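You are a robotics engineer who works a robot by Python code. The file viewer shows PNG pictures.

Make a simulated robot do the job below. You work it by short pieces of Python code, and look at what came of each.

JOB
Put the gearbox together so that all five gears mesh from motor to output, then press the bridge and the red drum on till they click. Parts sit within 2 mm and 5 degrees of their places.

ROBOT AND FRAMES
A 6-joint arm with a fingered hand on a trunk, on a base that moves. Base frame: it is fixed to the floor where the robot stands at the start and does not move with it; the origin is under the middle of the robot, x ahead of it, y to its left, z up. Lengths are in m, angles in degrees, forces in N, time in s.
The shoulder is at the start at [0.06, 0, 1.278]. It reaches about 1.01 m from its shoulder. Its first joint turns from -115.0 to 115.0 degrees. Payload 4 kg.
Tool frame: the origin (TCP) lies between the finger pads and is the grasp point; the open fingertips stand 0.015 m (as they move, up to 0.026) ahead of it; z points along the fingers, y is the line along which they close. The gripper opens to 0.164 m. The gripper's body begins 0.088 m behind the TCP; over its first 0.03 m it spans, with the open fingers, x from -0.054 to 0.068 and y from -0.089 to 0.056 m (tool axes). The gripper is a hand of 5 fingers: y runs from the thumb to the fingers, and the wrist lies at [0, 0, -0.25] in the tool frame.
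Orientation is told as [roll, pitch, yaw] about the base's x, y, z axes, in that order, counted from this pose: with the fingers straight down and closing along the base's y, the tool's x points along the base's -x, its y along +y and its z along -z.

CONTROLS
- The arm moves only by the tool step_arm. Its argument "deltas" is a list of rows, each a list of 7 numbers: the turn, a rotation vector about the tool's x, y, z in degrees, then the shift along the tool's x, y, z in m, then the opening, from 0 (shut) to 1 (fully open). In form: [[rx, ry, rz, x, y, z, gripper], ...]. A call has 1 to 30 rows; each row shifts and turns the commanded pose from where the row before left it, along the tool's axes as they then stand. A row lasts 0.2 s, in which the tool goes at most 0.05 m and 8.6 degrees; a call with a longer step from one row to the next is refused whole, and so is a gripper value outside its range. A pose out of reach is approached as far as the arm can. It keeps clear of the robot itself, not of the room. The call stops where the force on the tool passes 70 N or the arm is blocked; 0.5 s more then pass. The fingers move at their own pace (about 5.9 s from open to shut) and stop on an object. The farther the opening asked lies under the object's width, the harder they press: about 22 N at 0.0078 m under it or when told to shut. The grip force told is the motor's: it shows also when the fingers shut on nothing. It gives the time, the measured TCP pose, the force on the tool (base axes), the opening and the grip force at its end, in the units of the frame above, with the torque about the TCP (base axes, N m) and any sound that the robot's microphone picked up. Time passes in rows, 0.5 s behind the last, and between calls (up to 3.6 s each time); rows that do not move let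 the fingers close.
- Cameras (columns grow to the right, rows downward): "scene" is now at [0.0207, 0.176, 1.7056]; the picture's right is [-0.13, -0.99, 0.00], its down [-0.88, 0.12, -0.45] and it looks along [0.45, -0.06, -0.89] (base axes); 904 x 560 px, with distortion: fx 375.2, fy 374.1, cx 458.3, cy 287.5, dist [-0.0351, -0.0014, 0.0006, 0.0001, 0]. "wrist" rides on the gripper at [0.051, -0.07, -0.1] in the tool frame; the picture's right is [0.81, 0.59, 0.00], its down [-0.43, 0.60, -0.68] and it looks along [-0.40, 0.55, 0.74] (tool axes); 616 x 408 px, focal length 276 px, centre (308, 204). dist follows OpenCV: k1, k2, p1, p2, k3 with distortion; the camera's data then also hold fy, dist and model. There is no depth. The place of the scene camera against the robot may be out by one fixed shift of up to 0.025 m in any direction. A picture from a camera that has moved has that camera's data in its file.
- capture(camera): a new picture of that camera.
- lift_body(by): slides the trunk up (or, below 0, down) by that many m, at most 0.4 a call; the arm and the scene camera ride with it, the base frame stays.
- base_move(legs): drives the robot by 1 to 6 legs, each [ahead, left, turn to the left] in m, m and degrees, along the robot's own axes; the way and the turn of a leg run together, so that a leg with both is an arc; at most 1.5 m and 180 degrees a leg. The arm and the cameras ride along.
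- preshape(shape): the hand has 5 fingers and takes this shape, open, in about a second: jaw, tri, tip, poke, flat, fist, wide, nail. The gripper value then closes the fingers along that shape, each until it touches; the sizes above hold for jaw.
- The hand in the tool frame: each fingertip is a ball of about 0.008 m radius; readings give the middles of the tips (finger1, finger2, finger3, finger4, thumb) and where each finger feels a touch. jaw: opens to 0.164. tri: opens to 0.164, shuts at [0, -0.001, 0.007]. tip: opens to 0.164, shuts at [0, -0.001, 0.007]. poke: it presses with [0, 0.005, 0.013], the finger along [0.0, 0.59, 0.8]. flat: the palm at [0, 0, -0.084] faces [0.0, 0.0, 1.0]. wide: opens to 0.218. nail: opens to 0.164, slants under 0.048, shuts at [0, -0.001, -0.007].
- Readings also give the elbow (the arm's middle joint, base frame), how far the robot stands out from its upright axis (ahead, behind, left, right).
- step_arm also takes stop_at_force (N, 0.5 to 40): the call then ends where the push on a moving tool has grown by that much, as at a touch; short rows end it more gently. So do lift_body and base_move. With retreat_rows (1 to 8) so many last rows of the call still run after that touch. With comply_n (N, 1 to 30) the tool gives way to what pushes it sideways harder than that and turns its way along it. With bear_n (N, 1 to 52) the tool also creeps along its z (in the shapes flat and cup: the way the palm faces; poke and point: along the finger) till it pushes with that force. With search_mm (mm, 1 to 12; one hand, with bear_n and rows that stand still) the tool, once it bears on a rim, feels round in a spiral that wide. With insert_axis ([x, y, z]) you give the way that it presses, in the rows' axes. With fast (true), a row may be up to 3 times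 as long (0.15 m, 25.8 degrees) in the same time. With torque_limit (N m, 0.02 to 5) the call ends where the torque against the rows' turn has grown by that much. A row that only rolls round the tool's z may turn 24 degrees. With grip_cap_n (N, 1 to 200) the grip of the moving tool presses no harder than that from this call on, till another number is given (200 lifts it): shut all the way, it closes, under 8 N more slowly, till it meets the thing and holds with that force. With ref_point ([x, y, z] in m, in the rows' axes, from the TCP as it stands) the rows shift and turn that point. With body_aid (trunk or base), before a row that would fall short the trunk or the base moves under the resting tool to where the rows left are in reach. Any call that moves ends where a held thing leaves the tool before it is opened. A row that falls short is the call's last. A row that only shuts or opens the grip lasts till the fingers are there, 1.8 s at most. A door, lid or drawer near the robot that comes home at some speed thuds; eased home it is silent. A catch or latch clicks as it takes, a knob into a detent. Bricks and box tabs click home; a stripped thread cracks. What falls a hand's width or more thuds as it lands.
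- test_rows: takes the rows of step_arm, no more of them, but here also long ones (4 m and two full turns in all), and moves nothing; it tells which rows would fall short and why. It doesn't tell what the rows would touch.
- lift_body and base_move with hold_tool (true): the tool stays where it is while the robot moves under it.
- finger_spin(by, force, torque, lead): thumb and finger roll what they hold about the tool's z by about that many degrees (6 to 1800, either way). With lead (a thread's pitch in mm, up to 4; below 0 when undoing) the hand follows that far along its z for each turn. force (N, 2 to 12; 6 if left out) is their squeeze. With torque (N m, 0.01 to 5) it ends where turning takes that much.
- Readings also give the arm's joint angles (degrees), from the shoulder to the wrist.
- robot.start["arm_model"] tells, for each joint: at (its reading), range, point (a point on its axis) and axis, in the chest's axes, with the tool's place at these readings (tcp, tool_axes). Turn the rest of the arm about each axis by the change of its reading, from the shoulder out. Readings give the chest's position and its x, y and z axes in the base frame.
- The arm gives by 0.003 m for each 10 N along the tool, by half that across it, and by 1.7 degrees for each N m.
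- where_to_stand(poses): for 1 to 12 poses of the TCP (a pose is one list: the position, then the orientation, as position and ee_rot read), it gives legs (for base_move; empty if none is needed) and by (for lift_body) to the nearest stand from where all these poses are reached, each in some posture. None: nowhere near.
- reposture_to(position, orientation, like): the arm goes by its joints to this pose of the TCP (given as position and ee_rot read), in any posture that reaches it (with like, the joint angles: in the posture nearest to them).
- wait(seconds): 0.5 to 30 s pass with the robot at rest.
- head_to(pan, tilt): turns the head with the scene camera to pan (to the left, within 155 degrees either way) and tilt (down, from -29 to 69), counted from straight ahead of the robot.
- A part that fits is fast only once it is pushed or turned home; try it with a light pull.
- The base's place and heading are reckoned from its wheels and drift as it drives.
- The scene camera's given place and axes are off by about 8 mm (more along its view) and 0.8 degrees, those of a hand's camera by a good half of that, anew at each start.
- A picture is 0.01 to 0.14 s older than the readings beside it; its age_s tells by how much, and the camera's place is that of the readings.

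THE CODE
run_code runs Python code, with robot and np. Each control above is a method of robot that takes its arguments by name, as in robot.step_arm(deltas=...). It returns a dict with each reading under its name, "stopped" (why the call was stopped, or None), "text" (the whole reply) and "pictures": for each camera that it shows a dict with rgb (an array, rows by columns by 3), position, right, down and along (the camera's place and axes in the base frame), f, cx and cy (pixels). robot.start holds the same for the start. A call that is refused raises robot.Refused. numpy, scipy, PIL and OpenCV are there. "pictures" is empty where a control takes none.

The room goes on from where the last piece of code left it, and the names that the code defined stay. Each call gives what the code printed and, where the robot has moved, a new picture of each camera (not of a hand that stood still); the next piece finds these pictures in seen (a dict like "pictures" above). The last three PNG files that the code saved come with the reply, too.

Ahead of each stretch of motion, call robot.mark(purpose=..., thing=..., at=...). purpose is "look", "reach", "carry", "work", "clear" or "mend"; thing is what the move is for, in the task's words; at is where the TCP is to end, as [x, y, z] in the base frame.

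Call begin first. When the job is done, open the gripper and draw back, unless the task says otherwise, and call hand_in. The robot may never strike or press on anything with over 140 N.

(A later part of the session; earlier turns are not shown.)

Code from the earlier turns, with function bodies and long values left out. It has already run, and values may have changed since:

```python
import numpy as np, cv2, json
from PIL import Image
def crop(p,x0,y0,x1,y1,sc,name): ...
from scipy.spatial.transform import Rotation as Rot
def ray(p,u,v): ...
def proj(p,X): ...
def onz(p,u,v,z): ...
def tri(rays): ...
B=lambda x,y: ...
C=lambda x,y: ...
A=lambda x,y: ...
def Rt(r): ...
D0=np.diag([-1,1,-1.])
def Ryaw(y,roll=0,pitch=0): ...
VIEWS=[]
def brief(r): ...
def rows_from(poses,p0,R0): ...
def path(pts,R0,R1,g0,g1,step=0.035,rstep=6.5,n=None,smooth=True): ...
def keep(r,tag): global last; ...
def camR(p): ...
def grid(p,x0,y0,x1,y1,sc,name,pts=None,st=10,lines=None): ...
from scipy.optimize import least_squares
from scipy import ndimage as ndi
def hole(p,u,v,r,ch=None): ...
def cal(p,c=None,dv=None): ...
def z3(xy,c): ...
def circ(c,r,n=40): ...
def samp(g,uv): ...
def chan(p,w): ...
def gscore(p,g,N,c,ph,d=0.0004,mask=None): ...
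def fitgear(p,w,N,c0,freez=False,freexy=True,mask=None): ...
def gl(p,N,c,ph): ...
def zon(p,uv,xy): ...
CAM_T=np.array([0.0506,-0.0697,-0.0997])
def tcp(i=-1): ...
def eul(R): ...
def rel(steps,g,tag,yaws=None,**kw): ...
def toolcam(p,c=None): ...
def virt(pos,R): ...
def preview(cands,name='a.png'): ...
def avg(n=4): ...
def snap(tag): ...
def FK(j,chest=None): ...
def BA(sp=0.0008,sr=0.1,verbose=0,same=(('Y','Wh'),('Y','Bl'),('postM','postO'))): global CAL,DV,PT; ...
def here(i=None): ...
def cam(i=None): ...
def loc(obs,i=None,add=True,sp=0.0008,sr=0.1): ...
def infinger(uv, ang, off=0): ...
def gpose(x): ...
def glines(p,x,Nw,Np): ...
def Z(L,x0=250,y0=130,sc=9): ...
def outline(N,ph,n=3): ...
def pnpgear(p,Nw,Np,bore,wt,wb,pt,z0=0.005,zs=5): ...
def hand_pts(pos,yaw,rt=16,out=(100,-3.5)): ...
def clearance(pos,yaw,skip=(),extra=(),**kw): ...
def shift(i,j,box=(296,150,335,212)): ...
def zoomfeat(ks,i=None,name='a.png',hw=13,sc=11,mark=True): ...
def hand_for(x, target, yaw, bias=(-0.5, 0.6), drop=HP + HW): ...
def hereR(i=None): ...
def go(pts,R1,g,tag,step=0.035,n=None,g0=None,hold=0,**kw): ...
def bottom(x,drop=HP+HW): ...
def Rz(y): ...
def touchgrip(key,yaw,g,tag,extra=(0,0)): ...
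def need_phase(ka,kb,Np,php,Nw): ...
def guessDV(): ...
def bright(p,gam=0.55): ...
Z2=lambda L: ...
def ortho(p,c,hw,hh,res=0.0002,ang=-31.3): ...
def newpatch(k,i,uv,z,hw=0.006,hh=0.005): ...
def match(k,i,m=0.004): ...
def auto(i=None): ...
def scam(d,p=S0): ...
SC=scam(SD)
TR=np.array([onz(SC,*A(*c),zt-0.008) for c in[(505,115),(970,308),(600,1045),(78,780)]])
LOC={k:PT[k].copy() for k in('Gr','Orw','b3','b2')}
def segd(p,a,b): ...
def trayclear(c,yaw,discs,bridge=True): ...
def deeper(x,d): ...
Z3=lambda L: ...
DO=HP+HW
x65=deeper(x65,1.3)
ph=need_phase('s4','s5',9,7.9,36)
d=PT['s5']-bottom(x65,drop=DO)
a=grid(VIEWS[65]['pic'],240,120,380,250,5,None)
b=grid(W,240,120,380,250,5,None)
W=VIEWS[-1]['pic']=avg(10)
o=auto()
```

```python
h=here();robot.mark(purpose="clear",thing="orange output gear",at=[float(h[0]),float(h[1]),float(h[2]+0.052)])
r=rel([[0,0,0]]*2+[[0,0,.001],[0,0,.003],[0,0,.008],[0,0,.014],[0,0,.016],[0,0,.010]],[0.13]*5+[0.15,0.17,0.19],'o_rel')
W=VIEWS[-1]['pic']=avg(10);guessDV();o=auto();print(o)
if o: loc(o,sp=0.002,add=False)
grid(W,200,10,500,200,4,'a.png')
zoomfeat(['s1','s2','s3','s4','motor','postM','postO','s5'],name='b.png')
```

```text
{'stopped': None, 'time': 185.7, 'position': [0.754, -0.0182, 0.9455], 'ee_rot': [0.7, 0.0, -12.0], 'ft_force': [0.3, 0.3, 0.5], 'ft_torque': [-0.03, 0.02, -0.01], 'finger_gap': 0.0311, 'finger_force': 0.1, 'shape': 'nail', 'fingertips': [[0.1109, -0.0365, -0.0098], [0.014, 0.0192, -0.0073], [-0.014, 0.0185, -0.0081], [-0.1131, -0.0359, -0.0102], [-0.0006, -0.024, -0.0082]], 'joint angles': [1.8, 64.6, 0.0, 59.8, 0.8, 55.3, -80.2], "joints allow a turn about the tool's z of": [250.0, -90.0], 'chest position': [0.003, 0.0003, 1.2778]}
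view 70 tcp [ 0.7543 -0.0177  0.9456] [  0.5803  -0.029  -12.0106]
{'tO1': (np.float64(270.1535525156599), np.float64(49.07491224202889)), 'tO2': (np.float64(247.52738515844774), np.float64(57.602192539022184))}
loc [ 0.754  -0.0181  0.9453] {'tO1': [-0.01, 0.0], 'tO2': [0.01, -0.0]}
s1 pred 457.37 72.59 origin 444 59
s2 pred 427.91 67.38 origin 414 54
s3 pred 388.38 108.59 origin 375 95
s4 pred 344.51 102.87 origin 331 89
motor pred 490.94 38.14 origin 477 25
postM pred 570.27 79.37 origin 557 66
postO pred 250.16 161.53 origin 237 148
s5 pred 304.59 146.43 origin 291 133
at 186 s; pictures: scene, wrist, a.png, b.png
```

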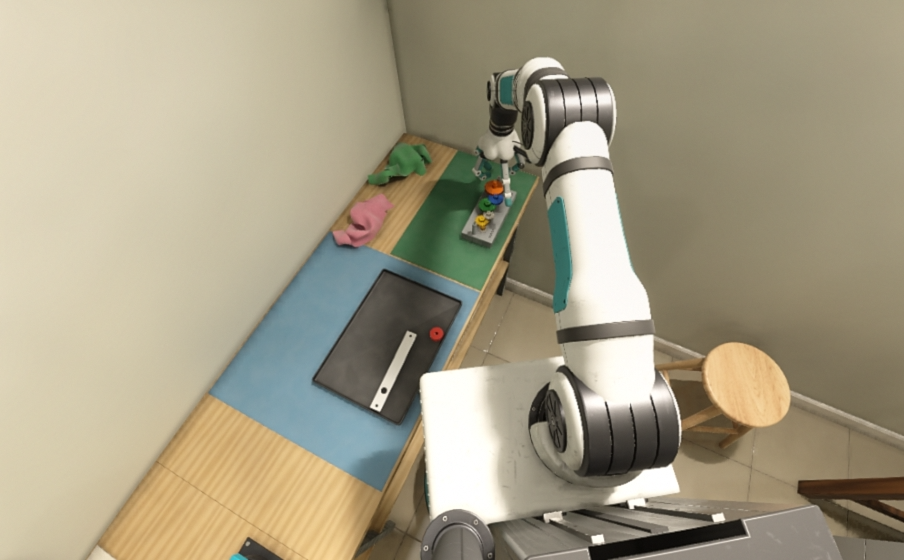

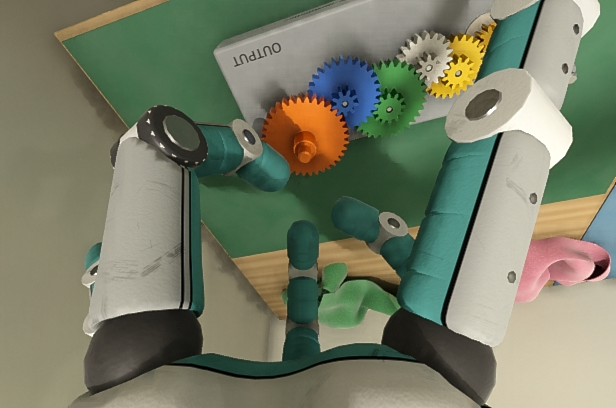

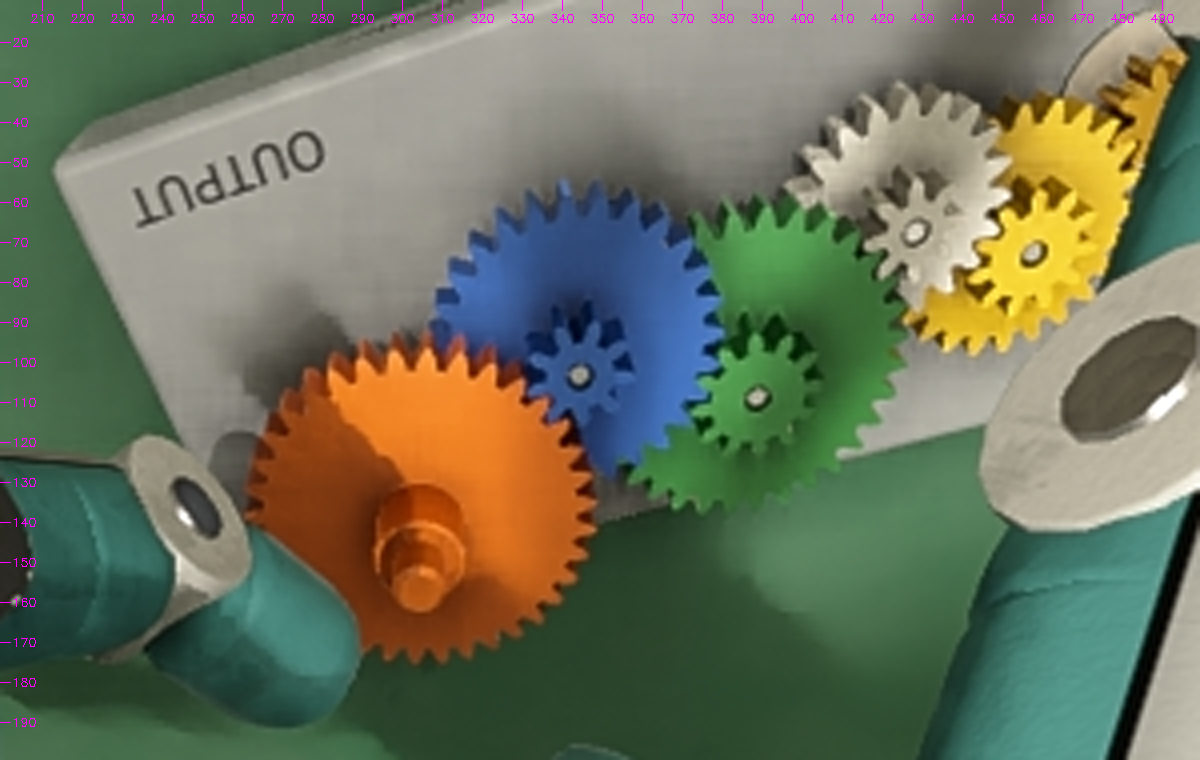

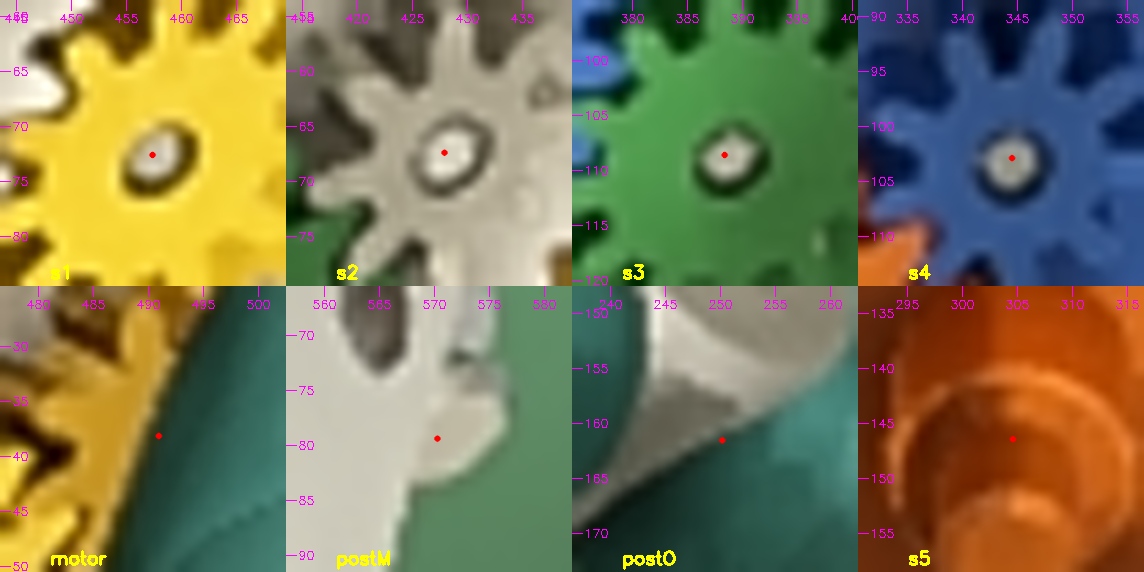

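```python
loc({**o,'s1':(457.9,72.7),'s2':(428.4,67.5),'s3':(388.8,108.9),'s4':(344.4,103.2)},sp=0.002)
p=cam()
print('spindle top',zon(p,(304.2,157.0),PT['s5']),'hub top',zon(p,(304.6,149.6),PT['s5']))
L=[]
qq=outline(36,ph)[0];qq=np.vstack([qq,qq[:1]]);L.append(proj(p,z3(qq,np.r_[PT['s5'][:2],0.8916])))
L.append(proj(p,circ(np.r_[PT['s5'][:2],0.9031],0.0068)));L.append(proj(p,circ(np.r_[PT['s5'][:2],0.9106],0.004)))
grid(p,250,80,370,185,9,'a.png',lines=L)
# earlier views that show the bridge
mid=(PT['b1']+LOC['b3'])/2
for i,v in enumerate(VIEWS):
    c=cam(i);ok=[]
    for X in(PT['b1'],LOC['b2'],LOC['b3']):
        uv=proj(c,X)[0];ok.append(bool(0<uv[0]<616 and 0<uv[1]<408 and (X-c['position'])@c['along']>0))
    if any(ok): print(i,v.get('tag'),ok,here(i).round(3),proj(c,np.array([PT['b1'],LOC['b2'],LOC['b3']])).round().tolist())
print(CAM_T,SC['position'])
```

```text
loc [ 0.7541 -0.0181  0.9447] {'tO1': [0.01, 0.01], 'tO2': [-0.02, 0.01], 's1': [-0.02, 0.01], 's2': [-0.04, -0.01], 's3': [-0.11, -0.1], 's4': [0.31, -0.14]}
spindle top [ 0.7533 -0.018   0.9113] hub top [ 0.7532 -0.0178  0.9032]
0 start [True, True, True] [ 0.515 -0.073  1.149] [[489.0, 154.0], [577.0, 146.0], [600.0, 144.0]]
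1 way1 [True, True, False] [0.474 0.061 1.042] [[472.0, 141.0], [595.0, 130.0], [627.0, 127.0]]
2 way2 [True, False, False] [0.426 0.196 0.936] [[428.0, 80.0], [689.0, -29.0], [778.0, -66.0]]
3 hoverY [True, False, False] [0.407 0.246 0.873] [[360.0, 75.0], [807.0, -254.0], [1058.0, -438.0]]
4 lowY [True, False, False] [0.406 0.245 0.848] [[368.0, 99.0], [946.0, -299.0], [1338.0, -567.0]]
5 touchY [True, False, False] [0.406 0.246 0.847] [[368.0, 100.0], [960.0, -308.0], [1370.0, -587.0]]
6 gripY [True, False, False] [0.407 0.245 0.848] [[370.0, 98.0], [960.0, -307.0], [1367.0, -585.0]]
7 ease [True, False, False] [0.406 0.245 0.848] [[369.0, 99.0], [957.0, -305.0], [1360.0, -580.0]]
8 lift [True, False, False] [0.406 0.245 0.853] [[368.0, 94.0], [921.0, -289.0], [1282.0, -538.0]]
30 hoverW [True, True, True] [0.434 0.185 0.883] [[418.0, 211.0], [553.0, 255.0], [581.0, 264.0]]
31 lowW [True, True, True] [0.431 0.186 0.843] [[430.0, 252.0], [578.0, 294.0], [608.0, 303.0]]
32 touchW [True, True, False] [0.432 0.185 0.834] [[435.0, 264.0], [587.0, 306.0], [618.0, 315.0]]
33 gripW [True, True, False] [0.432 0.187 0.833] [[436.0, 264.0], [589.0, 306.0], [620.0, 314.0]]
34 liftW [True, True, True] [0.432 0.186 0.848] [[429.0, 246.0], [575.0, 289.0], [605.0, 297.0]]
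35 overS2 [True, False, False] [0.675 0.011 0.92 ] [[601.0, 265.0], [677.0, 286.0], [694.0, 291.0]]
40 hoverG [True, False, False] [0.308 0.412 0.885] [[93.0, 189.0], [114.0, -26.0], [125.0, -137.0]]
41 lowG [True, False, False] [0.308 0.409 0.844] [[45.0, 220.0], [68.0, -35.0], [83.0, -195.0]]
42 touchG [True, False, False] [0.308 0.408 0.832] [[32.0, 234.0], [44.0, -35.0], [54.0, -218.0]]
43 gripG [True, False, False] [0.308 0.409 0.832] [[31.0, 234.0], [41.0, -37.0], [49.0, -223.0]]
44 liftG [True, False, False] [0.308 0.407 0.847] [[52.0, 216.0], [79.0, -37.0], [98.0, -193.0]]
51 hoverB [True, True, True] [0.459 0.296 0.881] [[489.0, 123.0], [566.0, 233.0], [579.0, 252.0]]
52 lowB [True, True, True] [0.46  0.297 0.842] [[531.0, 163.0], [602.0, 277.0], [612.0, 296.0]]
53 touchB [True, True, False] [0.459 0.297 0.834] [[540.0, 171.0], [609.0, 286.0], [620.0, 304.0]]
54 gripB [True, True, False] [0.459 0.297 0.833] [[539.0, 173.0], [608.0, 288.0], [619.0, 306.0]]
55 liftB [True, True, True] [0.458 0.297 0.847] [[521.0, 157.0], [593.0, 271.0], [604.0, 290.0]]
56 overS4 [True, False, False] [ 0.721 -0.017  0.942] [[598.0, 273.0], [663.0, 294.0], [677.0, 299.0]]
60 relB [True, False, False] [ 0.72  -0.017  0.938] [[607.0, 282.0], [674.0, 305.0], [689.0, 310.0]]
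61 hoverO [True, False, False] [0.382 0.349 0.874] [[150.0, 16.0], [512.0, -335.0], [707.0, -521.0]]
62 lowO [True, False, False] [0.382 0.347 0.841] [[114.0, 34.0], [626.0, -482.0], [1009.0, -863.0]]
63 touchO [True, False, False] [0.383 0.348 0.833] [[101.0, 39.0], [670.0, -547.0], [1157.0, -1042.0]]
64 gripO [True, False, False] [0.381 0.348 0.833] [[100.0, 43.0], [656.0, -521.0], [1114.0, -979.0]]
65 liftO [True, False, False] [0.384 0.347 0.848] [[124.0, 26.0], [608.0, -459.0], [946.0, -794.0]]
[ 0.0506 -0.0697 -0.0997] [0.0222 0.1689 1.7145]
at 186 s; pictures: a.png
```

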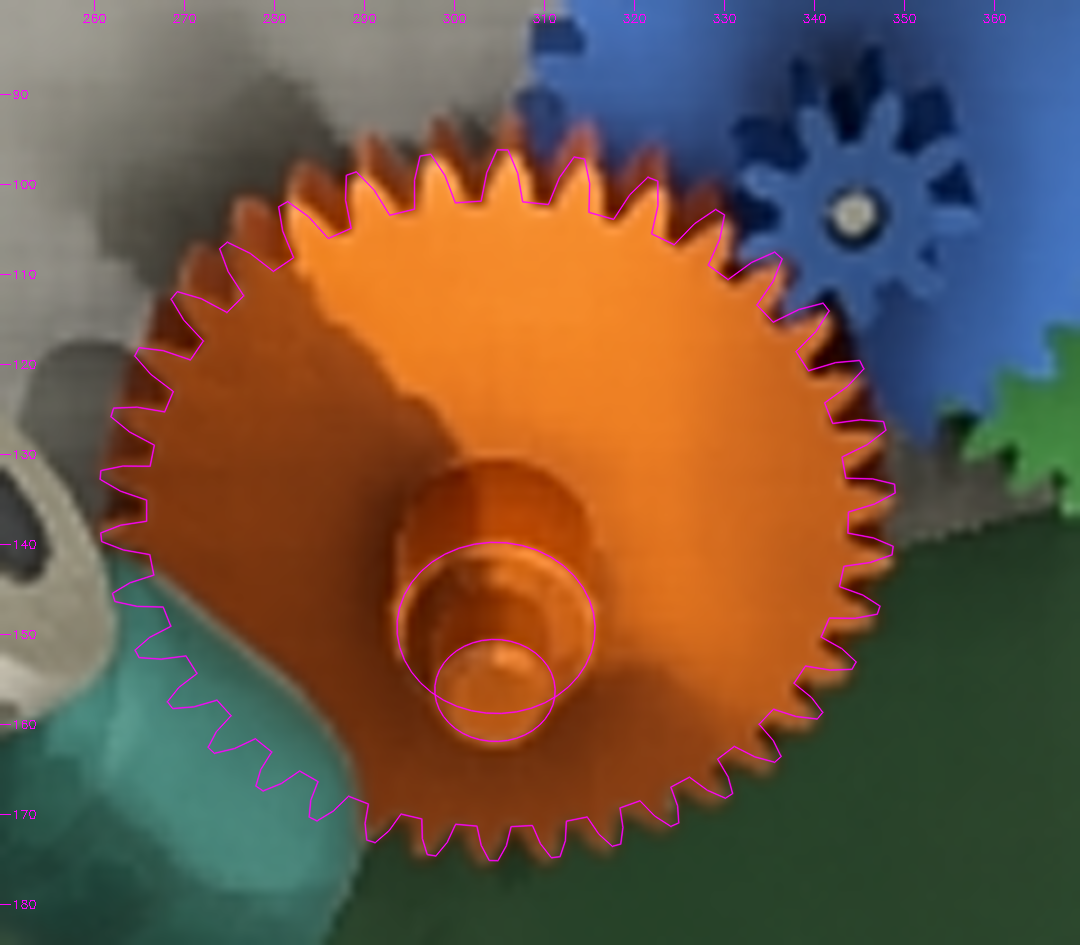

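```python
b1,b3=PT['b1'],LOC['b3'];ax=(b1-b3);ax[2]=0;ax/=np.linalg.norm(ax);nrm=np.array([-ax[1],ax[0],0]);mid=(b1+b3)/2
print(mid,np.degrees(np.arctan2(ax[1],ax[0])))
print('tray corners in bar frame',[((t[:2]-mid[:2])@ax[:2]*1e3).round() for t in TR],[((t[:2]-mid[:2])@nrm[:2]*1e3).round() for t in TR],'drum',(PT['Rd']-mid)@ax*1e3,(PT['Rd']-mid)@nrm*1e3)
for yaw in(-29.1,150.9):
    for off in(-0.005,0,0.005,0.01,0.015):
        print(yaw,off,trayclear(mid+ax*off,yaw,[('drum',PT['Rd'],0.0175)],bridge=False))
S=robot.capture(camera='scene')['pictures']['scene']
ims=[robot.capture(camera='scene')['pictures']['scene']['rgb'] for _ in range(8)]
S=dict(S);S['rgb']=np.mean(ims,0).round().astype(np.uint8)
S2=dict(SC);S2['rgb']=S['rgb'];print(S['position'],robot.start['pictures']['scene']['position'])
grid(S2,350,310,470,440,8,'a.png',pts=proj(S2,np.array([b1,LOC['b2'],b3,PT['Rd']])))
grid(VIEWS[1]['pic'],436,70,616,200,7,'b.png')
```

```text
[0.2752 0.2993 0.8335] -29.134069489858017
tray corners in bar frame [np.float64(238.0), np.float64(226.0), np.float64(-108.0), np.float64(-96.0)] [np.float64(150.0), np.float64(-82.0), np.float64(-67.0), np.float64(168.0)] drum 118.72201569755359 -58.27369421407723
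-29.1 -0.005 [(('f1', 'rim'), -12), (('f4', 'drum'), -3)]
-29.1 0 [(('f1', 'rim'), -9), (('f4', 'drum'), -4)]
-29.1 0.005 [(('f1', 'rim'), -11), (('f4', 'drum'), -5)]
-29.1 0.01 [(('f1', 'rim'), -10), (('f4', 'drum'), -4)]
-29.1 0.015 [(('f1', 'rim'), -5), (('f4', 'drum'), -3)]
150.9 -0.005 [(('f4', 'rim'), -8), (('f1', 'drum'), 67)]
150.9 0 [(('f4', 'rim'), -13), (('f1', 'drum'), 66)]
150.9 0.005 [(('f4', 'rim'), -8), (('f1', 'drum'), 64)]
150.9 0.01 [(('f4', 'rim'), -13), (('f1', 'drum'), 63)]
150.9 0.015 [(('f4', 'rim'), -8), (('f1', 'drum'), 63)]
[0.0228 0.1762 1.7055] [0.0207 0.176  1.7056]
at 186 s; pictures: a.png, b.png
```

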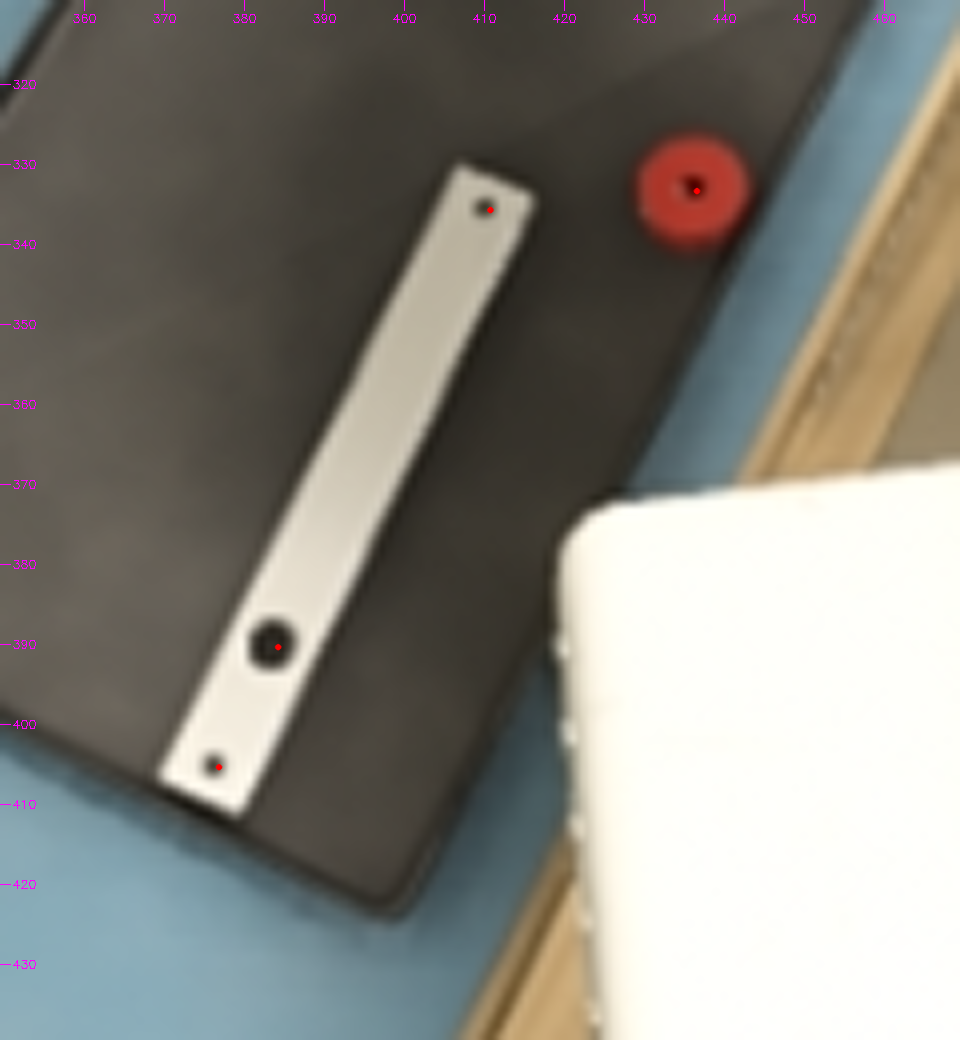

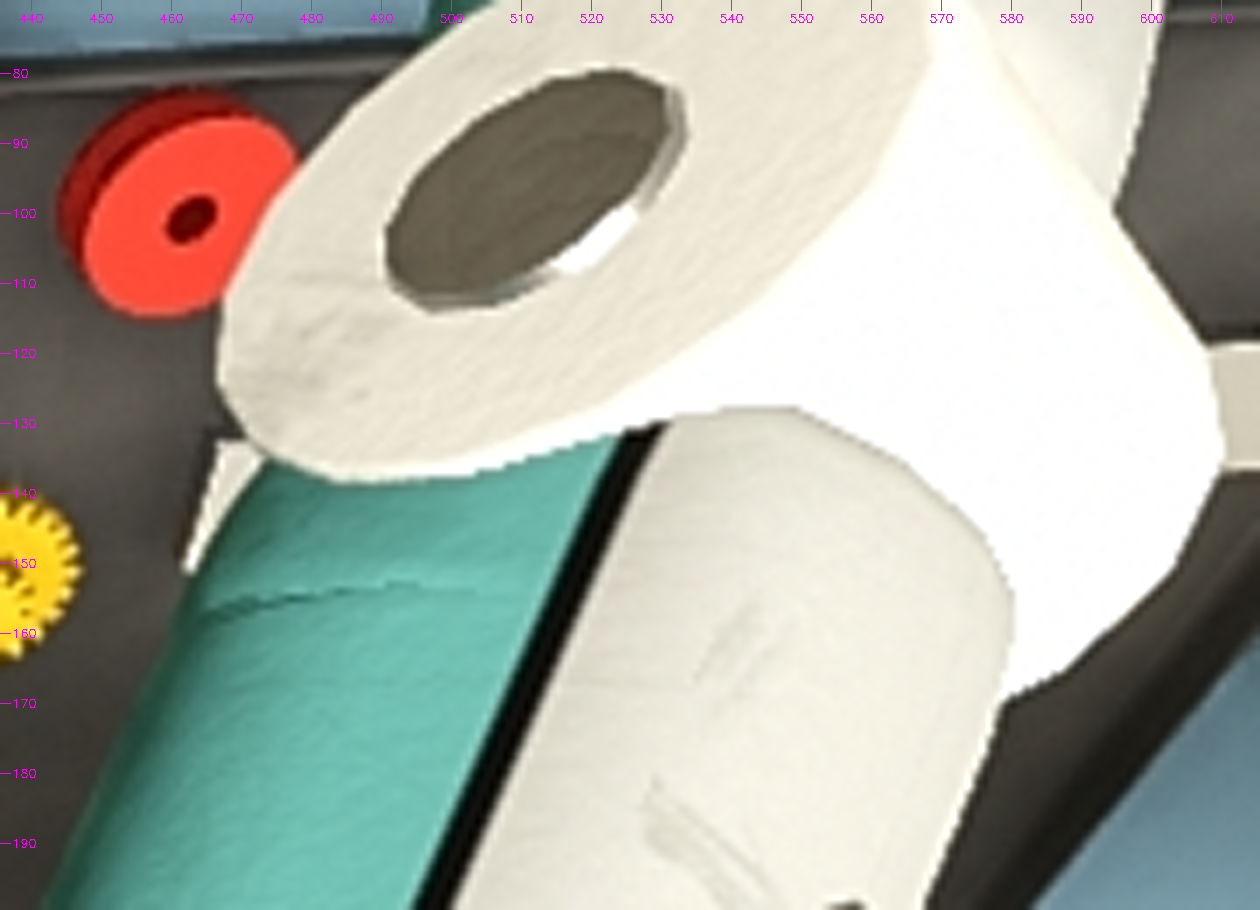

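```python
def pathy(pts,R0,yaw0,yaw1,R1,g,n):
    # explicit yaw sweep (may exceed 180 deg); small tilt blended separately
    ps=path(pts,R0,R0,None,g,n=n)
    Rzz=lambda a:Rot.from_euler('z',a,degrees=True).as_matrix()
    rv=Rot.from_matrix(R0.T@Rzz(yaw0-yaw1)@R1).as_rotvec();out=[]
    for i,(q,_,gg) in enumerate(ps):
        t=(i+1)/n;u=0.5*t+0.5*(3*t*t-2*t**3)
        out.append((q,Rzz((yaw1-yaw0)*u)@R0@Rot.from_rotvec(rv*u).as_matrix(),gg))
    return out
p0,R0=here(),hereR()
tgt=mid-0.006*ax;tgt[2]=0.872
ps=pathy([p0,[0.70,0.02,0.965],[tgt[0]+0.03,tgt[1]-0.015,0.955],tgt],R0,eul(R0)[2],-209.1,Ryaw(150.9),0.20,30)
rows=rows_from(ps,p0,R0)
print(np.max([np.linalg.norm(x[:3]) for x in rows]),np.max([np.linalg.norm(x[3:6]) for x in rows]))
t=robot.test_rows(deltas=rows);print(t['text'])
```

```text
8.20547497839656 0.025841379882803533
every row is in reach
fingertips at the last pose, as now bent (base frame): [[0.384, 0.281, 0.884], [0.273, 0.281, 0.882], [0.248, 0.294, 0.883], [0.189, 0.391, 0.886], [0.281, 0.325, 0.883]]
at 186 s; pictures: scene, wrist
```

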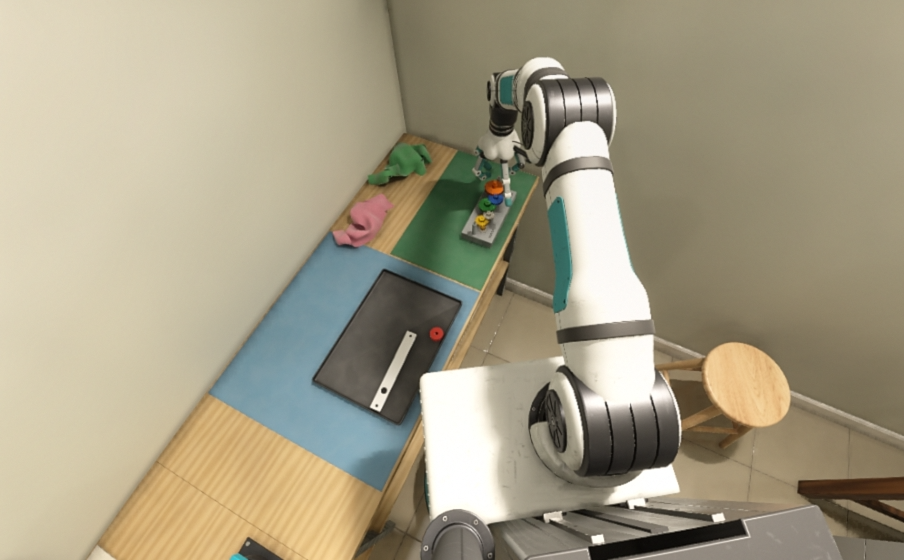

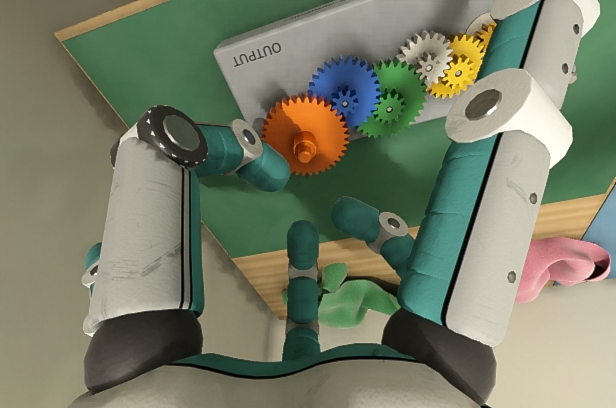

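```python
tgt=mid-0.002*ax;tgt[2]=0.872
ps=pathy([p0,[0.70,0.02,0.965],[tgt[0]+0.03,tgt[1]-0.015,0.955],tgt],R0,eul(R0)[2],-209.1,Ryaw(150.9),0.19,30)
robot.mark(purpose="reach",thing="bridge",at=[float(tgt[0]),float(tgt[1]),0.828])
r=robot.step_arm(deltas=rows_from(ps,p0,R0));keep(r,'hoverBr');brief(r);print(len(VIEWS)-1,tcp()[0],eul(tcp()[1]))
W=VIEWS[-1]['pic']=avg(10);guessDV();p=cam()
grid(p,0,0,616,408,2,'a.png',pts=proj(p,np.array([b1,LOC['b2'],b3])),st=50,lines=[proj(p,np.linspace(TR[2],TR[3],20))])
```

```text
{'stopped': None, 'time': 192.2, 'position': [0.2734, 0.3013, 0.8756], 'ee_rot': [-0.1, 0.0, 150.7], 'ft_force': [0.5, -0.4, 0.4], 'ft_torque': [-0.01, 0.02, 0.01], 'finger_gap': 0.0311, 'finger_force': 0.0, 'shape': 'nail', 'fingertips': [[0.1109, -0.0365, -0.0098], [0.014, 0.0192, -0.0073], [-0.0143, 0.0191, -0.0067], [-0.1131, -0.0359, -0.0102], [-0.0006, -0.024, -0.0082]], 'joint angles': [-54.6, 41.1, 0.0, 129.4, 1.1, 9.3, 172.7], "joints allow a turn about the tool's z of": [0.0, -340.0], 'chest position': [0.0004, 0.0023, 1.2781]}
71 [0.2739 0.3026 0.8752] [ -0.2536  -0.1766 150.7664]
at 192 s; pictures: scene, wrist, a.png
```

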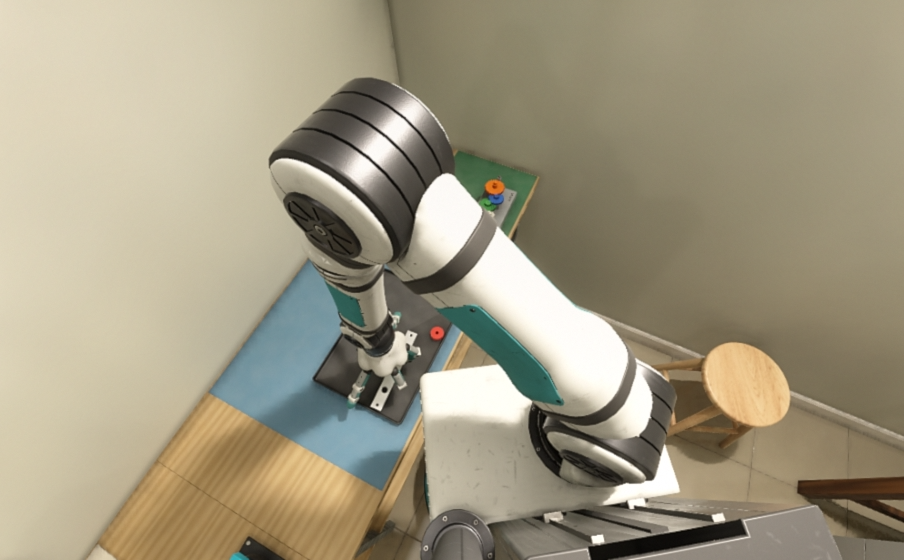

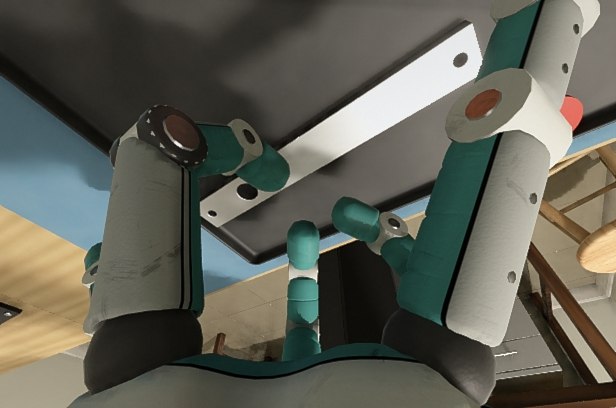

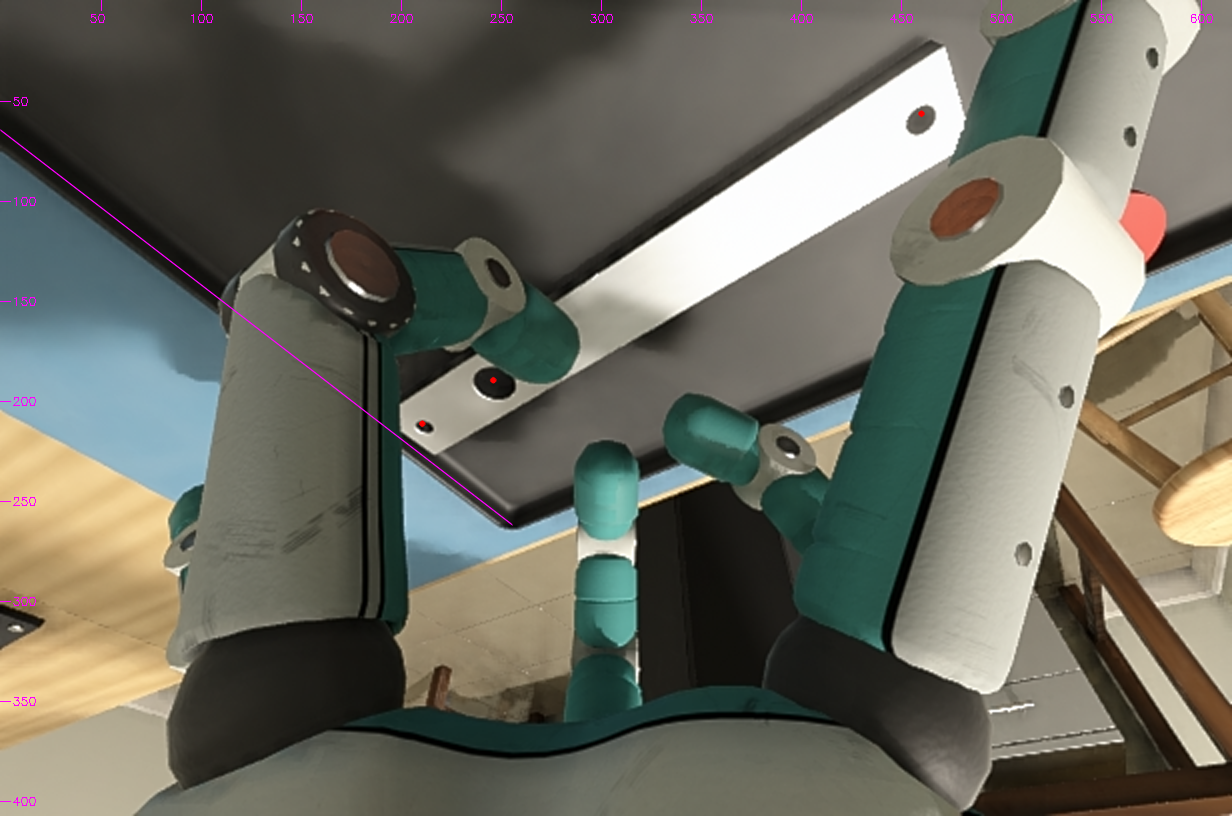

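```python
am=robot.start['arm_model'];print(am)
a=grid(W,430,10,500,90,9,None);b=grid(W,190,160,290,240,9,None)
Image.fromarray(np.hstack([a,b])).save('a.png')
```

```text
{'at': [9.29, 12.41, 0.0, 114.98, -0.01, 52.62, -99.28], 'range': [[-112.0, 112.0], [-18.0, 155.0], [0.0, 0.0], [2.0, 147.0], [-164.0, 164.0], [-81.0, 81.0], [-172.0, 172.0]], 'point': [[0.0587, -0.0007, -0.0996], [0.0586, -0.0008, 0.0004], [0.0809, -0.0045, 0.1038], [0.1706, -0.0194, 0.3367], [0.2954, -0.0397, 0.2892], [0.5111, -0.0749, 0.1225], [0.5112, -0.0748, 0.0525]], 'axis': [[0.0011, 0.0006, -1.0], [0.1614, 0.9869, 0.0008], [0.0, 0.0, 0.0], [0.1614, 0.9869, 0.0008], [0.7848, -0.1279, -0.6064], [0.1613, 0.9869, 0.0007], [0.001, 0.0005, -1.0]], 'slides': [False, False, False, False, False, False, False], 'tcp': [0.5114, -0.0748, -0.1275], 'tool_axes': [[-1.0, 0.0, -0.001], [0.0, 1.0, 0.0005], [0.001, 0.0005, -1.0]]}
at 192 s; pictures: a.png
```

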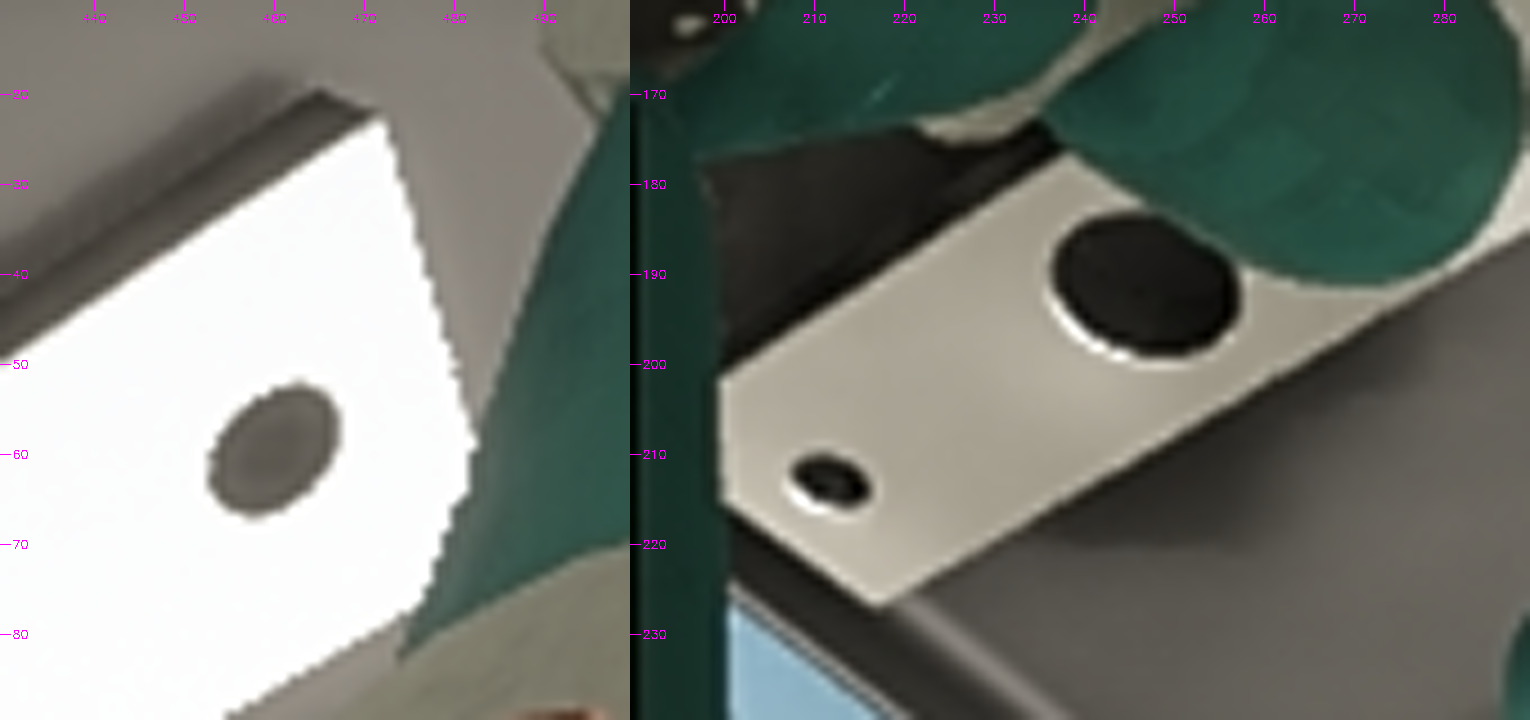

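```python
def edgepts(img,A,B,n=30,hw=4):
    g=img.astype(float).mean(2);A=np.array(A,float);B=np.array(B,float);t=(B-A)/np.linalg.norm(B-A);m=np.array([-t[1],t[0]]);out=[]
    s=np.linspace(-hw,hw,8*hw+1)
    for f in np.linspace(0,1,n):
        c=A+(B-A)*f;pr=np.mean([ndi.map_coordinates(g,[(c+k*t)[1]+s*m[1],(c+k*t)[0]+s*m[0]],order=1) for k in(-1.5,-.5,.5,1.5)],0)
        d=np.abs(np.gradient(ndi.gaussian_filter1d(pr,1.5)));j=d.argmax();w=np.clip(d-0.4*d[j],0,None)*(np.abs(s-s[j])<1.6)
        out.append(c+m*(w@s)/w.sum())
    return np.array(out)
e1=edgepts(W['rgb'],(285,146),(465,27));e2=edgepts(W['rgb'],(295,182),(445,95));e2b=edgepts(W['rgb'],(221,225),(268,197),10);e1b=edgepts(W['rgb'],(203,199),(233,180),8)
H={'b1':(460.0,59.5),'b2':(246.5,191.7),'b3':(211.4,213.4),'cA':(472.1,22.6),'cB':(217.0,227.0)}
for z in(0.8315,0.8325,0.8335):
    P={k:onz(p,*v,z) for k,v in H.items()}
    a_=(P['b1']-P['b3']);Lb=np.linalg.norm(a_);a_/=Lb;n_=np.array([-a_[1],a_[0],0]);m_=(P['b1']+P['b3'])/2
    f=lambda X:np.c_[(np.atleast_2d(X)-m_)@a_,(np.atleast_2d(X)-m_)@n_]*1e3
    print(z,'L',Lb,'mid',m_,'ang',np.degrees(np.arctan2(a_[1],a_[0])),{k:f(v)[0].round(2) for k,v in P.items()})
    for e in(np.vstack([e1,e1b]),np.vstack([e2,e2b])):
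        E=f([onz(p,*uv,z) for uv in e]);c=np.polyfit(E[:,0],E[:,1],1);print('  edge',np.degrees(c[0]).round(3),c[1].round(2),np.std(E[:,1]-np.polyval(c,E[:,0])).round(2))
    print('  bottom corner z',zon(p,(465,19.5),P['cA'])[2], 'hole dia',np.linalg.norm(onz(p,235.6,191,z)-onz(p,257.4,192.4,z)),np.linalg.norm(onz(p,206.6,213,z)-onz(p,216.2,213.8,z)))
print('posts',np.linalg.norm(PT['postM']-PT['postO']))
u_=(PT['postO']-PT['postM']);u_/=np.linalg.norm(u_);print('s5 rel. postO',(PT['s5']-PT['postO'])@u_,(PT['s5']-PT['postO'])@np.array([-u_[1],u_[0],0]))
print('rim',f([onz(p,*uv,0.8327) for uv in[(0,68),(60,114),(108,152),(205,229),(250,262)]]).round(1))
def fk(j):
    P=np.array(am['point']);A=np.array(am['axis']);T=np.array(am['tcp']);P=np.vstack([P,T])
    for i in range(7):
        if not A[i].any(): continue
        R=Rot.from_rotvec(A[i]/np.linalg.norm(A[i])*np.radians(j[i]-am['at'][i])).as_matrix()
        P[i+1:]=(P[i+1:]-P[i])@R.T+P[i];A[i+1:]=A[i+1:]@R.T
    return P[-1]
j=np.array(r['joint angles']);t0=fk(j)
for dz in(-0.025,-0.048):
    o_=least_squares(lambda x:fk([j[0],x[0],0,x[1],j[4],179.8-x[0]-x[1],j[6]])-t0-[0,0,dz],[j[1],j[3]]);print(dz,o_.x,179.8-o_.x.sum())
```

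```text
0.8315 L 0.18515593844557635 mid [0.2725 0.2979 0.8315] ang -28.990499680174505 {'b1': array([92.58,  0.  ]), 'b2': array([-55.09,  -0.02]), 'b3': array([-92.58,   0.  ]), 'cA': array([101.53,  12.72]), 'cB': array([-100.88,  -12.95])}
  edge -0.092 13.16 0.06
  edge -0.04 -13.14 0.06
  bottom corner z 0.8235865445332508 hole dia 0.015455846112894425 0.007256072611261077
0.8325 L 0.18392498726155676 mid [0.273  0.2981 0.8325] ang -28.990499680174505 {'b1': array([91.96,  0.  ]), 'b2': array([-54.73,  -0.02]), 'b3': array([-91.96,  -0.  ]), 'cA': array([100.85,  12.63]), 'cB': array([-100.21,  -12.86])}
  edge -0.092 13.08 0.06
  edge -0.04 -13.05 0.06
  bottom corner z 0.824639154659927 hole dia 0.015353092767620145 0.007207832888316455
0.8335 L 0.18269403607753723 mid [0.2736 0.2984 0.8335] ang -28.990499680174505 {'b1': array([91.35,  0.  ]), 'b2': array([-54.36,  -0.02]), 'b3': array([-91.35,   0.  ]), 'cA': array([100.18,  12.55]), 'cB': array([-99.54, -12.78])}
  edge -0.092 12.99 0.05
  edge -0.04 -12.96 0.06
  bottom corner z 0.8256917647866032 hole dia 0.01525033942234575 0.0071595931653718236
posts 0.1822413778556216
s5 rel. postO -0.03707681982796643 -0.00011407577678249939
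rim [[ -99.3  132.7]
 [-100.8  103.5]
 [-103.2   74.2]
 [-110.1   -9.2]
 [-111.9  -62.8]]
-0.025 [ 45.4873 127.5745] 6.738229849752258
-0.048 [ 49.4976 125.6791] 4.62328581457885
at 192 s; pictures: none, as the robot has not moved
```

```python
zb=0.8339
P={k:onz(p,*v,zb) for k,v in H.items()}
ax=(P['b1']-P['b3']);ax/=np.linalg.norm(ax);nrm=np.array([-ax[1],ax[0],0]);mid=(P['b1']+P['b3'])/2
PT['B1'],PT['B2'],PT['B3']=P['b1'],P['b2'],P['b3']
G=mid-0.006*ax-0.0026*nrm
dd=np.r_[G[:2],0.841]-here();print(dd,eul(hereR()))
w=np.array([.12,.24,.27,.21,.11,.05]);wl=np.array([.25,.35,.25,.15,0,0])
dy=151.0-eul(hereR())[2]
r=rel([[dd[0]*a,dd[1]*a,dd[2]*b] for a,b in zip(wl,w)],0.225,'lowBr',yaws=list(dy*wl))
W=VIEWS[-1]['pic']=avg(10);guessDV();p=cam()
grid(p,0,0,616,408,2,'a.png',pts=proj(p,np.array([PT['B1'],PT['B2'],PT['B3']])),st=50)
```

```text
[-0.0063 -0.0029 -0.0344] [ -0.1768  -0.0883 150.7331]
{'stopped': None, 'time': 193.7, 'position': [0.2674, 0.2981, 0.8407], 'ee_rot': [-0.2, 0.0, 150.8], 'ft_force': [-0.6, 0.2, -0.2], 'ft_torque': [0.0, -0.01, -0.04], 'finger_gap': 0.0369, 'finger_force': 0.0, 'shape': 'nail', 'fingertips': [[0.1109, -0.0365, -0.0098], [0.0149, 0.0208, -0.0064], [-0.0155, 0.0217, -0.0073], [-0.1131, -0.0359, -0.0102], [0.0003, -0.0257, -0.0081]], 'joint angles': [-55.1, 46.8, 0.0, 127.8, 2.2, 5.1, 172.0], "joints allow a turn about the tool's z of": [0.0, -350.0], 'chest position': [0.0005, 0.0022, 1.2781]}
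view 72 tcp [0.2683 0.2999 0.8414] [ -0.2656  -0.1783 150.9434]
at 194 s; pictures: scene, wrist, a.png
```

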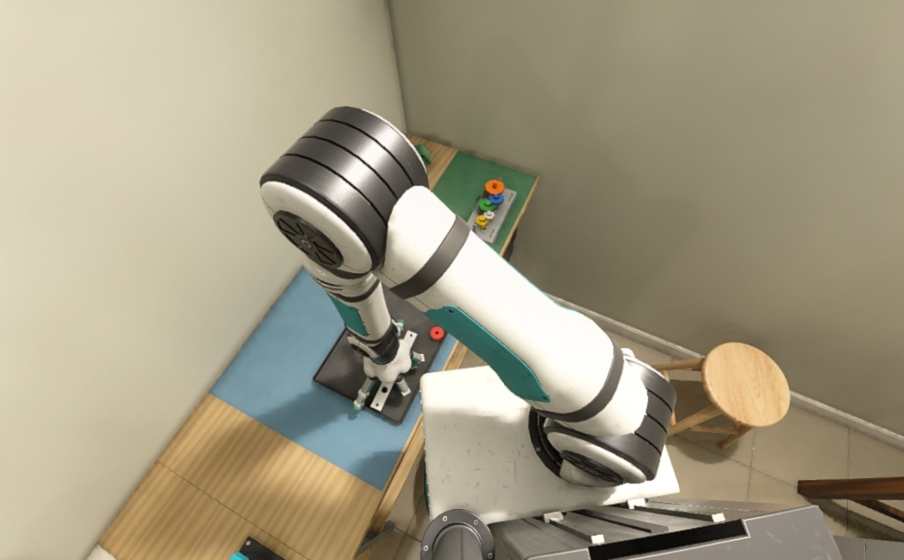

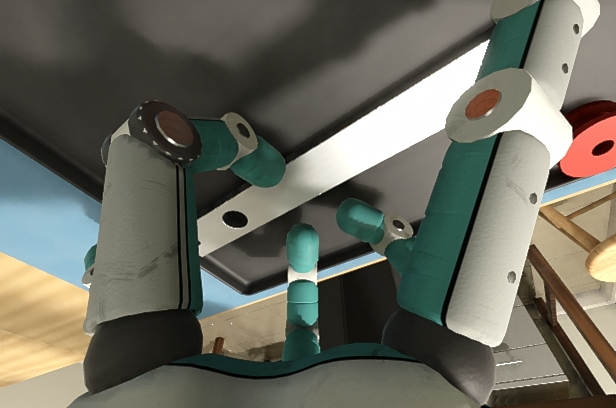

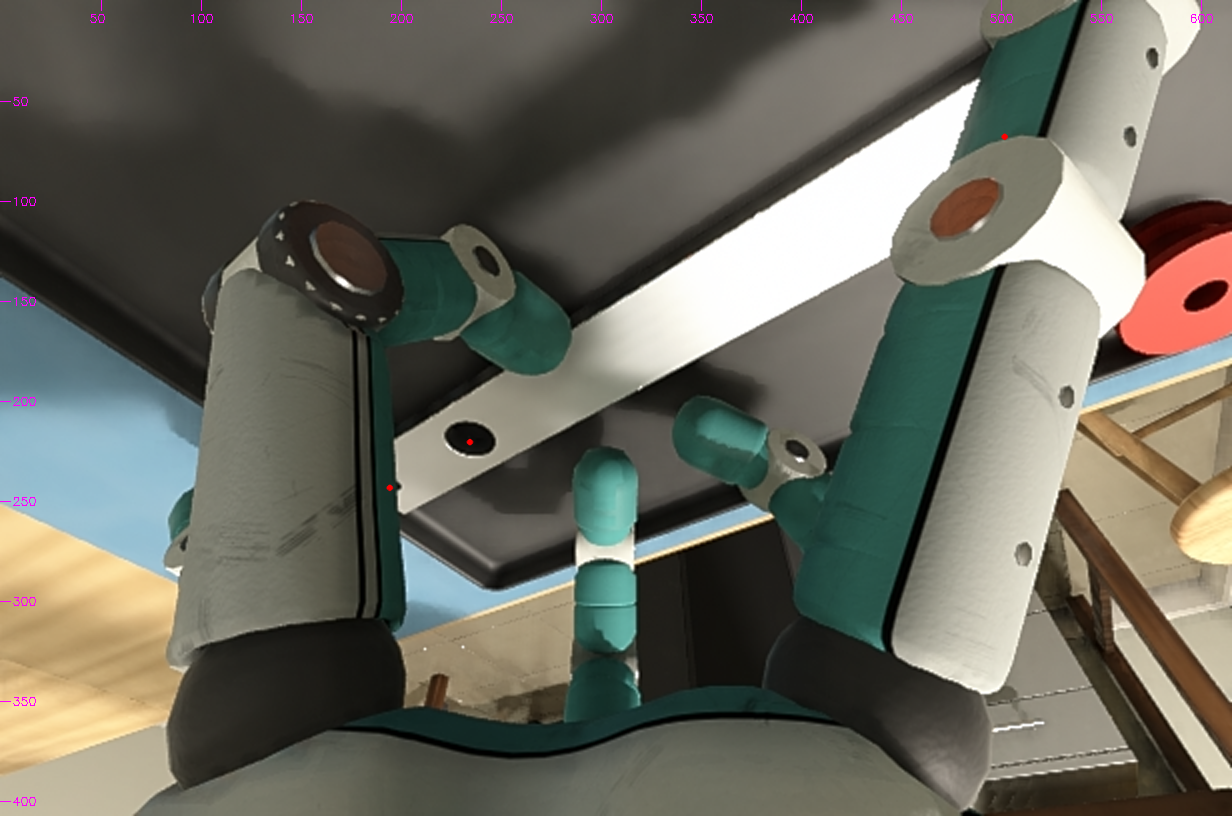

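```python
BH={'b1':np.array([-0.0911,0,0]),'b2':np.array([0.0542,0,0]),'b3':np.array([0.0911,0,0])};BWd=0.01295
def bpose(x): return np.array(x[:3]),Rot.from_rotvec(np.radians(x[3:6])).as_matrix()
def fitbar(tc,x0,E1,E2,holes,tiltsig=None):
    def res(x):
        c,R=bpose(x);out=[]
        for E,s in((E1,-1),(E2,1)):
            if E is None: continue
            A,B=proj(tc,c+np.array([[-.09,s*BWd,0],[.09,s*BWd,0]])@R.T);t=(B-A)/np.linalg.norm(B-A)
            out+=list(((E-A)@np.array([-t[1],t[0]]))/0.6)
        for k,uv in holes.items(): out+=list((proj(tc,c+R@BH[k])[0]-uv)/0.25)
        if tiltsig: out+=list((np.array(x[3:5])-x0[3:5])/tiltsig)
        return np.array(out)
    o=least_squares(res,x0,x_scale=[.001]*3+[1]*3,loss='soft_l1');C=np.linalg.inv(o.jac.T@o.jac)
    print('bar',(o.x[:3]*1e3).round(2),o.x[3:].round(2),'rms',np.sqrt(np.mean(o.fun**2)).round(2),'sd',(np.sqrt(np.diag(C))*[1e3,1e3,1e3,1,1,1]).round(2));return o.x
def blines(tc,x):
    c,R=bpose(x);L=[proj(tc,c+np.array([[-.1,-BWd,0],[.1,-BWd,0],[.1,BWd,0],[-.1,BWd,0],[-.1,-BWd,0]])@R.T)]
    for k,r_ in(('b1',.0034),('b2',.0075),('b3',.0034)): L.append(proj(tc,c+circ(BH[k],r_)@R.T))
    return L
tc=toolcam(W)
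E1=np.vstack([edgepts(W['rgb'],(292,159),(480,44)),edgepts(W['rgb'],(200,216),(245,188),8)]);E2=edgepts(W['rgb'],(205,252),(440,131),40)
Rh=(hereR()@D0);t0=Rot.from_matrix(Rh.T@Rot.from_euler('z',151,degrees=True).as_matrix()).as_rotvec(degrees=True)
xb=fitbar(tc,np.r_[-0.006,-0.0026,-0.007,t0],E1,E2,{'b2':(234.3,219.5)},tiltsig=0.15)
grid(W,180,20,500,280,4,'a.png',lines=blines(tc,xb),pts=np.vstack([E1,E2]),st=20)
```

```text
bar [-5.13 -2.54 -8.14] [0.23 0.07 0.09] rms 0.21 sd [0.48 0.26 0.43 0.15 0.15 0.1 ]
at 194 s; pictures: a.png
```

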